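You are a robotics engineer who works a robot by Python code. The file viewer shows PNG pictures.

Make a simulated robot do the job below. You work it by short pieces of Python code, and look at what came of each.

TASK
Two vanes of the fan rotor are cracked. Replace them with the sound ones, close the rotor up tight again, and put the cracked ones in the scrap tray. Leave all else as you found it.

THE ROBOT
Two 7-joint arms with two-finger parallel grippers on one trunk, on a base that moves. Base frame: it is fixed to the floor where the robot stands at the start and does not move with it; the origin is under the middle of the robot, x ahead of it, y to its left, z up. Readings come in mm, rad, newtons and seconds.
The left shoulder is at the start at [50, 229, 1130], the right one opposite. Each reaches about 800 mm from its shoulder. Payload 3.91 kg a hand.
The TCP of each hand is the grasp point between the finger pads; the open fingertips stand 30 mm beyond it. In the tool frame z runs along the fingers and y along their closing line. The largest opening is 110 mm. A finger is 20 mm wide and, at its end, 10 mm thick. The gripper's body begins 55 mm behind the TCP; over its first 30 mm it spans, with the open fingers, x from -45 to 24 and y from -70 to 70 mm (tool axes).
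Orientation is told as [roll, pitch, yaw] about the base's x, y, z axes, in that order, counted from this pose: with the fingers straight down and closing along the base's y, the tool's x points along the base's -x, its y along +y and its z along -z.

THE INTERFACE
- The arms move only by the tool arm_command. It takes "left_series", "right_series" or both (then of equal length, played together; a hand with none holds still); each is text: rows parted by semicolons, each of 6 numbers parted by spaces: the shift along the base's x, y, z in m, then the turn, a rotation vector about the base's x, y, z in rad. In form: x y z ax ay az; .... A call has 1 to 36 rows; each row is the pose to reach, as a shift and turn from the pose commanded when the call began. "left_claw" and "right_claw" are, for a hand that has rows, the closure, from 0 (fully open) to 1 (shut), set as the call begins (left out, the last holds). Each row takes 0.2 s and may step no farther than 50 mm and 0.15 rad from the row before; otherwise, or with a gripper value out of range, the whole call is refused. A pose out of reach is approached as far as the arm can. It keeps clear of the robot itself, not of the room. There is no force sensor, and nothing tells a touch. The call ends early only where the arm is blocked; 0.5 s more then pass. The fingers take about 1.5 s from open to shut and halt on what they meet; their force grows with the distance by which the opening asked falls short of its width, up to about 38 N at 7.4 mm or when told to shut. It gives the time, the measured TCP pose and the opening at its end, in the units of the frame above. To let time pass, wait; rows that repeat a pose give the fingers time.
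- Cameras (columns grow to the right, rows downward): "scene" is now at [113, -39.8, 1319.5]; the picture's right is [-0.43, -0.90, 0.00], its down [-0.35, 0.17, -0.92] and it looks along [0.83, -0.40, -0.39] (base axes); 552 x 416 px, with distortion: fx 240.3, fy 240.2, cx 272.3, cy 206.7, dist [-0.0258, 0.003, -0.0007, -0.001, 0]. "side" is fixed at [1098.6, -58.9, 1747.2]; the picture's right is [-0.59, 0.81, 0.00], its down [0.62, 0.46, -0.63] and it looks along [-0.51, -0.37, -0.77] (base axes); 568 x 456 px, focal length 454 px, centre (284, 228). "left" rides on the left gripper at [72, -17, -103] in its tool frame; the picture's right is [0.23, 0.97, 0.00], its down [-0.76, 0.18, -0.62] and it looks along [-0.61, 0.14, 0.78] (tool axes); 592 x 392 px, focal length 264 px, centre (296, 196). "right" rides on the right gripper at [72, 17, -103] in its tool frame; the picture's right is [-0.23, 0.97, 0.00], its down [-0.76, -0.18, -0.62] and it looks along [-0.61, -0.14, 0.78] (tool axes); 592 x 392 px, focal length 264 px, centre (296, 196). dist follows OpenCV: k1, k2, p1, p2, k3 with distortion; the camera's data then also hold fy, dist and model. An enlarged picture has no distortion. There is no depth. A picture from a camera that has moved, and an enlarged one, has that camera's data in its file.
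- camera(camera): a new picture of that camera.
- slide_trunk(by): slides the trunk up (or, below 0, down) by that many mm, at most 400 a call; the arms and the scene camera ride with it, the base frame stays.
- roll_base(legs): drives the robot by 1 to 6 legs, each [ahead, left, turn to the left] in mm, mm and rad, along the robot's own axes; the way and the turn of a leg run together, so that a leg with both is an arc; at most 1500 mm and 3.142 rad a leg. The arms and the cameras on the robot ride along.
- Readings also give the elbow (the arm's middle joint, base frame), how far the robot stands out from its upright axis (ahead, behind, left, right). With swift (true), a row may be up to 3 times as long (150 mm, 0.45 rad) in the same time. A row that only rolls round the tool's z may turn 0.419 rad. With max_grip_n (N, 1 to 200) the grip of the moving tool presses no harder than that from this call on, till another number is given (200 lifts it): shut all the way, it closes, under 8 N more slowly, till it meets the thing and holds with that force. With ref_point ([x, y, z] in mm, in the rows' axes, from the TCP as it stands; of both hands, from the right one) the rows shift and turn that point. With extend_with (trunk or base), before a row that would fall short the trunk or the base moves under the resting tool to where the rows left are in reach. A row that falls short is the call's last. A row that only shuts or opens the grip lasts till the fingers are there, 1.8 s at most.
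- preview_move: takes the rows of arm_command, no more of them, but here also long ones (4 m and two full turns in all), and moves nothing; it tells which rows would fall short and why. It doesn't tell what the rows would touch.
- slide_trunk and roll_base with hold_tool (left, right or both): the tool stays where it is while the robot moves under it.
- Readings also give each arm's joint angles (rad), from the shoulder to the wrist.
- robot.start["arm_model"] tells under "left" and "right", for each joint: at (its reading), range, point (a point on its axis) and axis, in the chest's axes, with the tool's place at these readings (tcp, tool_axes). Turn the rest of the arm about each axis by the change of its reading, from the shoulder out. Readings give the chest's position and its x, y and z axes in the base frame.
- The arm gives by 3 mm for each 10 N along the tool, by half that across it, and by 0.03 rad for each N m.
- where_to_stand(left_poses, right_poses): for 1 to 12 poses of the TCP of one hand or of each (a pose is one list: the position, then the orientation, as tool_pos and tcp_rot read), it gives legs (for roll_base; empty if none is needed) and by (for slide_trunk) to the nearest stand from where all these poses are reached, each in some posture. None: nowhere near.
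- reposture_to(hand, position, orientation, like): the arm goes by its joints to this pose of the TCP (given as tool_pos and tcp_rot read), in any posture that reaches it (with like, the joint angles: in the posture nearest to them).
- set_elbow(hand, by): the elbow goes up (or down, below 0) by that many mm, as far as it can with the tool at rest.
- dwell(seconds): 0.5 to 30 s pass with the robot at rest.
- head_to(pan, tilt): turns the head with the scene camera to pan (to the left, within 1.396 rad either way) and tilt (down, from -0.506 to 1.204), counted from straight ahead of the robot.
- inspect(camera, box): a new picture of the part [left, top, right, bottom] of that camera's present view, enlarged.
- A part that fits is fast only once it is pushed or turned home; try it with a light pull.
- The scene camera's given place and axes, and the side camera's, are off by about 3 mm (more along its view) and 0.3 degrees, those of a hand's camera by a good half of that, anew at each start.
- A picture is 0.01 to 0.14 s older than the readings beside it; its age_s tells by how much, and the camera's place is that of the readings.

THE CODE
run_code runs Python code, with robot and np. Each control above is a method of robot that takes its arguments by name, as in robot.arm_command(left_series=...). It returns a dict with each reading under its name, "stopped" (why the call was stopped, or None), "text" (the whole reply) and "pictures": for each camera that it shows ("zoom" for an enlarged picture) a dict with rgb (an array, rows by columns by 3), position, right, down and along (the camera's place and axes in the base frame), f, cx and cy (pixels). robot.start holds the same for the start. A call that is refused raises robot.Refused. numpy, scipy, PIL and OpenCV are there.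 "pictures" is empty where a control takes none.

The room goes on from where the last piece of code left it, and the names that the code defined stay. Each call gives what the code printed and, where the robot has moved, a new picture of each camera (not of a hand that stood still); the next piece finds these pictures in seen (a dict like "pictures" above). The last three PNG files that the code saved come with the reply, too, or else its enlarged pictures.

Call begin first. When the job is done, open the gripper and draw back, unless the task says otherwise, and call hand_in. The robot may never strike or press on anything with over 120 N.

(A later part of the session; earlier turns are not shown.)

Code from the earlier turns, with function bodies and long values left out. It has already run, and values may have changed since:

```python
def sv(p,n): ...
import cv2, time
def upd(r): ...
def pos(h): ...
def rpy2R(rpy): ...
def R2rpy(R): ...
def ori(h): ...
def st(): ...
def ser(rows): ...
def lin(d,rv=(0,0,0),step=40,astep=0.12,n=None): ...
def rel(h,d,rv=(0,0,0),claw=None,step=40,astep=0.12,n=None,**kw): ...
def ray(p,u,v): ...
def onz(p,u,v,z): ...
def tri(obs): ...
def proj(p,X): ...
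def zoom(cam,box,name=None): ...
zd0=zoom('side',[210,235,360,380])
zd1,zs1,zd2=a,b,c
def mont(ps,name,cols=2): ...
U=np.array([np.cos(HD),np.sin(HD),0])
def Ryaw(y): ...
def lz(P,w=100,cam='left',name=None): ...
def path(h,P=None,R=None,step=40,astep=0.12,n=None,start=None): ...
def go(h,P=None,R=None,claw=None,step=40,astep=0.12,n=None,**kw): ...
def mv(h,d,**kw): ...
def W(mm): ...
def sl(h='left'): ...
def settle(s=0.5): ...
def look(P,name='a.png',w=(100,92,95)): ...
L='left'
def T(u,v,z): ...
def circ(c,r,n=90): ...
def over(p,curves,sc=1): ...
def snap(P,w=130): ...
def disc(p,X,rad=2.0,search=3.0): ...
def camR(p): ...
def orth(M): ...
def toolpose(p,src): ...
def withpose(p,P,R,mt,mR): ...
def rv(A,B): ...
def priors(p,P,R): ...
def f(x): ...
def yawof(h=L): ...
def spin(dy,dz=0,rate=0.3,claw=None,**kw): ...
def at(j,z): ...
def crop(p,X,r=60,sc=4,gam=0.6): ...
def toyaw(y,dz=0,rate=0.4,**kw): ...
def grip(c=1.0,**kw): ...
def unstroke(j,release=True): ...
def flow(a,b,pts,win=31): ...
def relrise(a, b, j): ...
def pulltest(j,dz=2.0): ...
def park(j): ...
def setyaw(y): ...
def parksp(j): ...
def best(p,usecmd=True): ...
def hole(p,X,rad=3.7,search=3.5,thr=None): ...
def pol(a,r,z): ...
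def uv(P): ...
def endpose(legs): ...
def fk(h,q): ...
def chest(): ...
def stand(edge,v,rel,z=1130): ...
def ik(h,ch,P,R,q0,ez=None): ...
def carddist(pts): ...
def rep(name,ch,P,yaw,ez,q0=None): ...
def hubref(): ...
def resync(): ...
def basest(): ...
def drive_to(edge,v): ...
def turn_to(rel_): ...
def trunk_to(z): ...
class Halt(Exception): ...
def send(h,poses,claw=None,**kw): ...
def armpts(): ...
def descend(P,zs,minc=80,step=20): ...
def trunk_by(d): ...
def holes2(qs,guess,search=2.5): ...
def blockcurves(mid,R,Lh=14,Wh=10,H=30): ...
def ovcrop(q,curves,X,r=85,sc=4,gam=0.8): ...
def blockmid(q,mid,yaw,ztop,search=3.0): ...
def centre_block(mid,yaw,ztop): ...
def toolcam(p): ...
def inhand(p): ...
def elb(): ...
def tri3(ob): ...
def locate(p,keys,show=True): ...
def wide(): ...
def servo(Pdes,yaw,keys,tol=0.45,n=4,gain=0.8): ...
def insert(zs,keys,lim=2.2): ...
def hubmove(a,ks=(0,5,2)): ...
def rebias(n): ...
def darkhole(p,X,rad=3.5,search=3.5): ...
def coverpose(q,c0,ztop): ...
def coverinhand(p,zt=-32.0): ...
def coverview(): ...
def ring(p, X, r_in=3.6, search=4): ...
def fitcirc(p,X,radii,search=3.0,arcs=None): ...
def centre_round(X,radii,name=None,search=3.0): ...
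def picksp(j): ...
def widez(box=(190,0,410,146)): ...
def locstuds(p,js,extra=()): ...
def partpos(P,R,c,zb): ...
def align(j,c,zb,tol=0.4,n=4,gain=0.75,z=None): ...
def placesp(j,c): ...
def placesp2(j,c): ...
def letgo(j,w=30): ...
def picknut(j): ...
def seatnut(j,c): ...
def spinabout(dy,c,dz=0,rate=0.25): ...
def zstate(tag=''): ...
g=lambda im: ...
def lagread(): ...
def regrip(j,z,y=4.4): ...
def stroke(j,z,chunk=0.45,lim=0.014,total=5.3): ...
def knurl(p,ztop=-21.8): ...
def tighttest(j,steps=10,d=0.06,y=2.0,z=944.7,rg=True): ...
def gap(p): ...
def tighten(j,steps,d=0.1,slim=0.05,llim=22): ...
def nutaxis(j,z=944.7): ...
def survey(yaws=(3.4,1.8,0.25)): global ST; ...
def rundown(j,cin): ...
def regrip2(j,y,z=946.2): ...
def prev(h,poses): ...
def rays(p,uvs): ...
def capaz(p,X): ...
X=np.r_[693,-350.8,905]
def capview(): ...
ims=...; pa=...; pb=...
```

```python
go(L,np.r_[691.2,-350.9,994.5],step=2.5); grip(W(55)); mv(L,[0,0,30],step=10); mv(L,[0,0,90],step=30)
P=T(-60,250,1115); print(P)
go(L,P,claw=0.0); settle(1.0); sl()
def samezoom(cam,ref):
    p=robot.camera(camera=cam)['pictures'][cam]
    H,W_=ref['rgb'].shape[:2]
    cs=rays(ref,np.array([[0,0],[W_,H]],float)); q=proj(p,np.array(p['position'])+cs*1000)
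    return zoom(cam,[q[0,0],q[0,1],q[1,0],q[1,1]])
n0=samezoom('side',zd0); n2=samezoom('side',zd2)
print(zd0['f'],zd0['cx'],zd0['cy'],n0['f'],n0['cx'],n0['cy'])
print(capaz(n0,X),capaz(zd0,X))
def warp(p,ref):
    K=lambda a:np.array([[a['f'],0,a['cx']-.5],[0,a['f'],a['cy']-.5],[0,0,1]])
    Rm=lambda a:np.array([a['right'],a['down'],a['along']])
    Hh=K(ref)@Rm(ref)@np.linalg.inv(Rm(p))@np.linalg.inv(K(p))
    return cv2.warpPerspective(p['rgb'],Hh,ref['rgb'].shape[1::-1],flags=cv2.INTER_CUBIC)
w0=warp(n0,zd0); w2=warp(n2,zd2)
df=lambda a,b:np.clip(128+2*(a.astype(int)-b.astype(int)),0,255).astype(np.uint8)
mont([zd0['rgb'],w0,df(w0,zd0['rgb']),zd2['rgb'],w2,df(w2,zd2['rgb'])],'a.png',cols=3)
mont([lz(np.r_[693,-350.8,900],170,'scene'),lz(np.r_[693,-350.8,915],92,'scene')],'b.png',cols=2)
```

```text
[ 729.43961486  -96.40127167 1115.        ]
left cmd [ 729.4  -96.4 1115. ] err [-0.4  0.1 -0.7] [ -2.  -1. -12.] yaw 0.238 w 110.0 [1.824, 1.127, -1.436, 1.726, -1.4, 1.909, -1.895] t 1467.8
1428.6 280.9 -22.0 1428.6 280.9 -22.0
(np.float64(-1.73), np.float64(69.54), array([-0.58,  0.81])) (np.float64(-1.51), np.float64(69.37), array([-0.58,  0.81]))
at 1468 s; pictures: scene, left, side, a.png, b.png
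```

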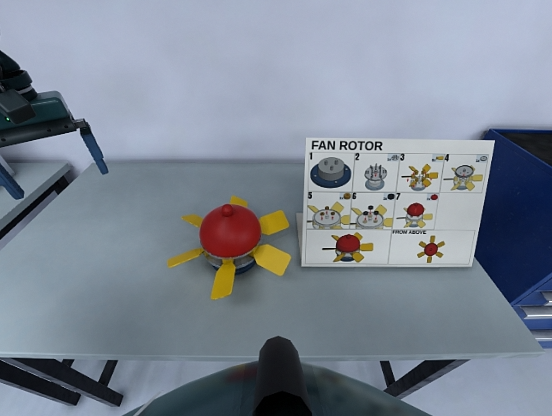

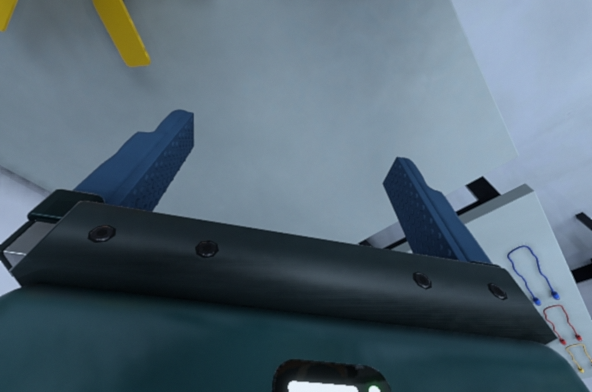

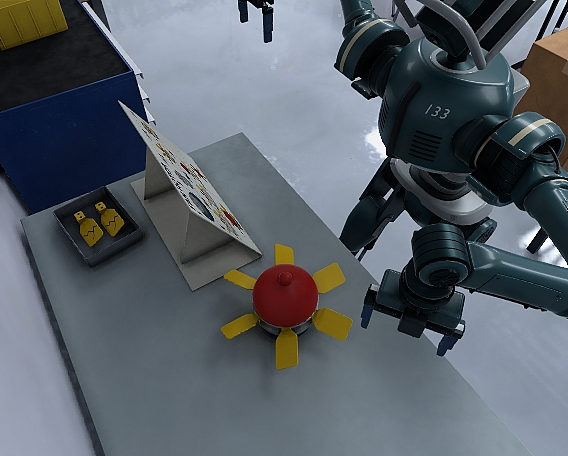

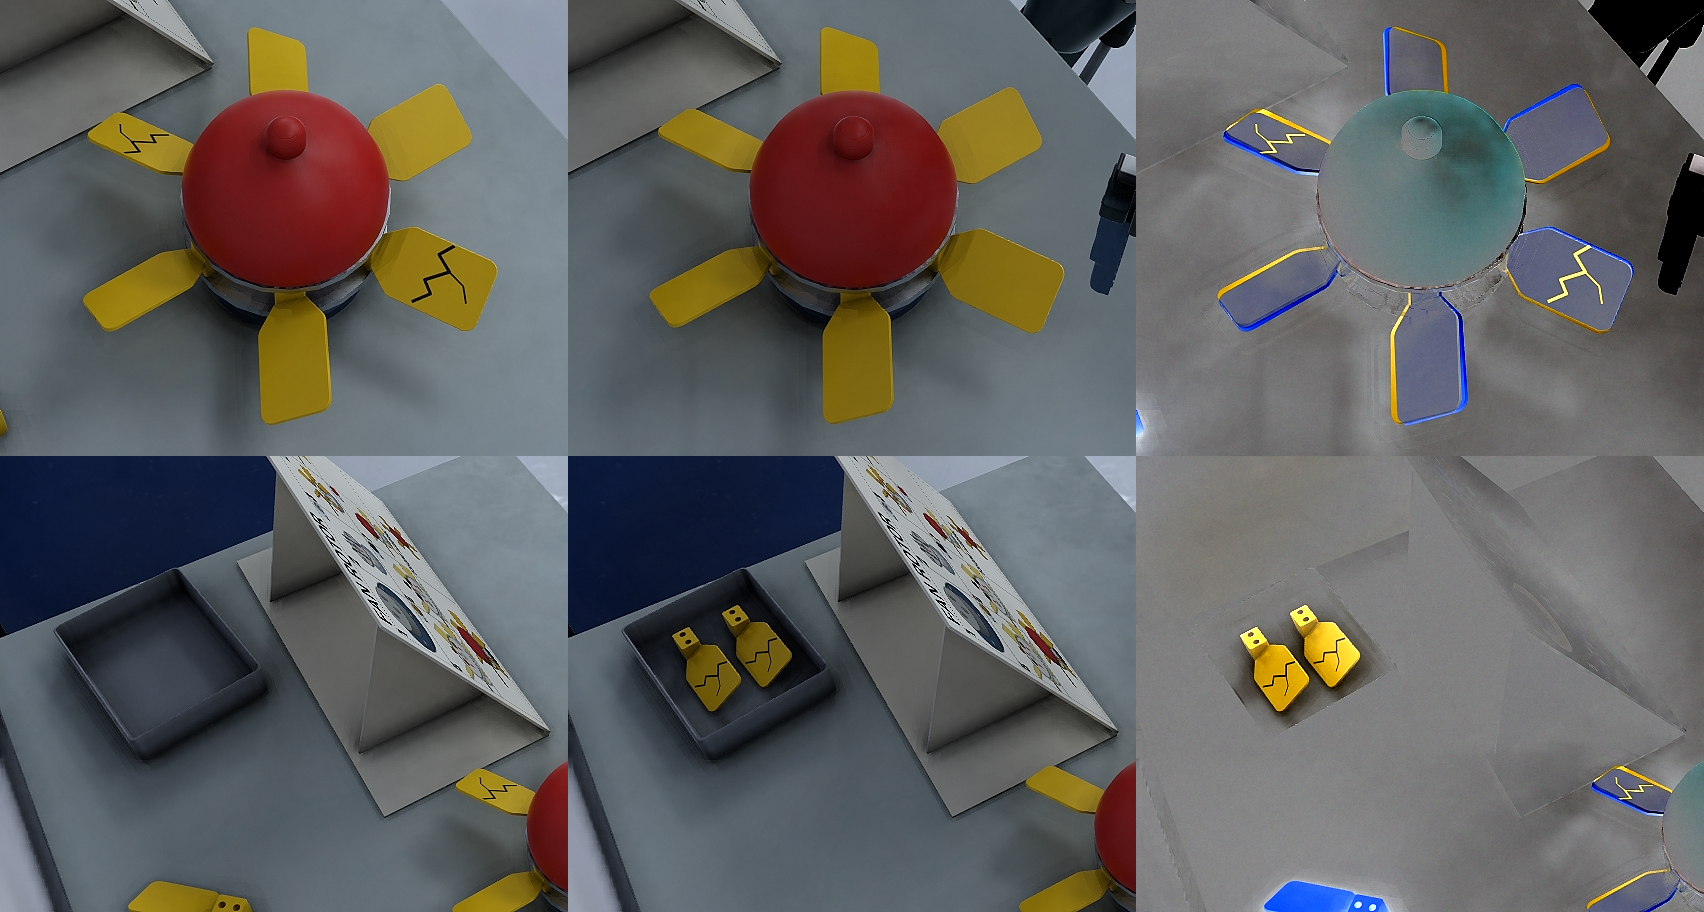

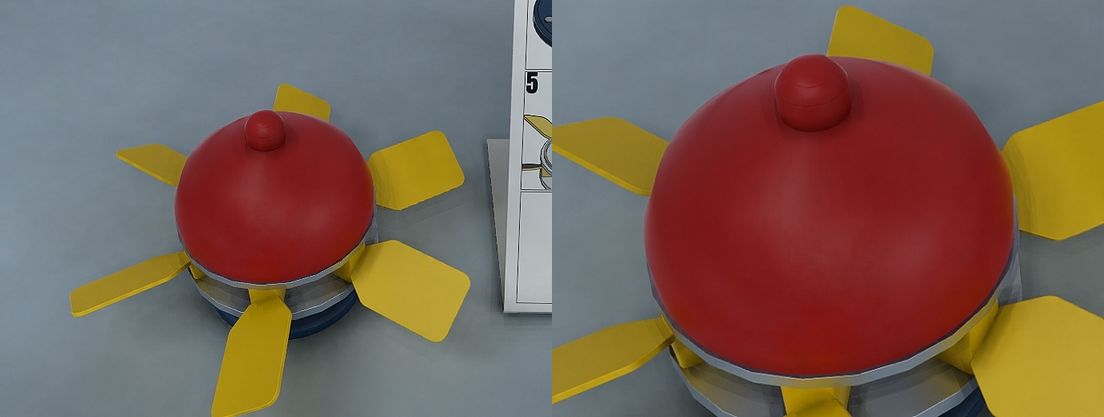

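Request:
hand_in()

```text
Handed in.
```

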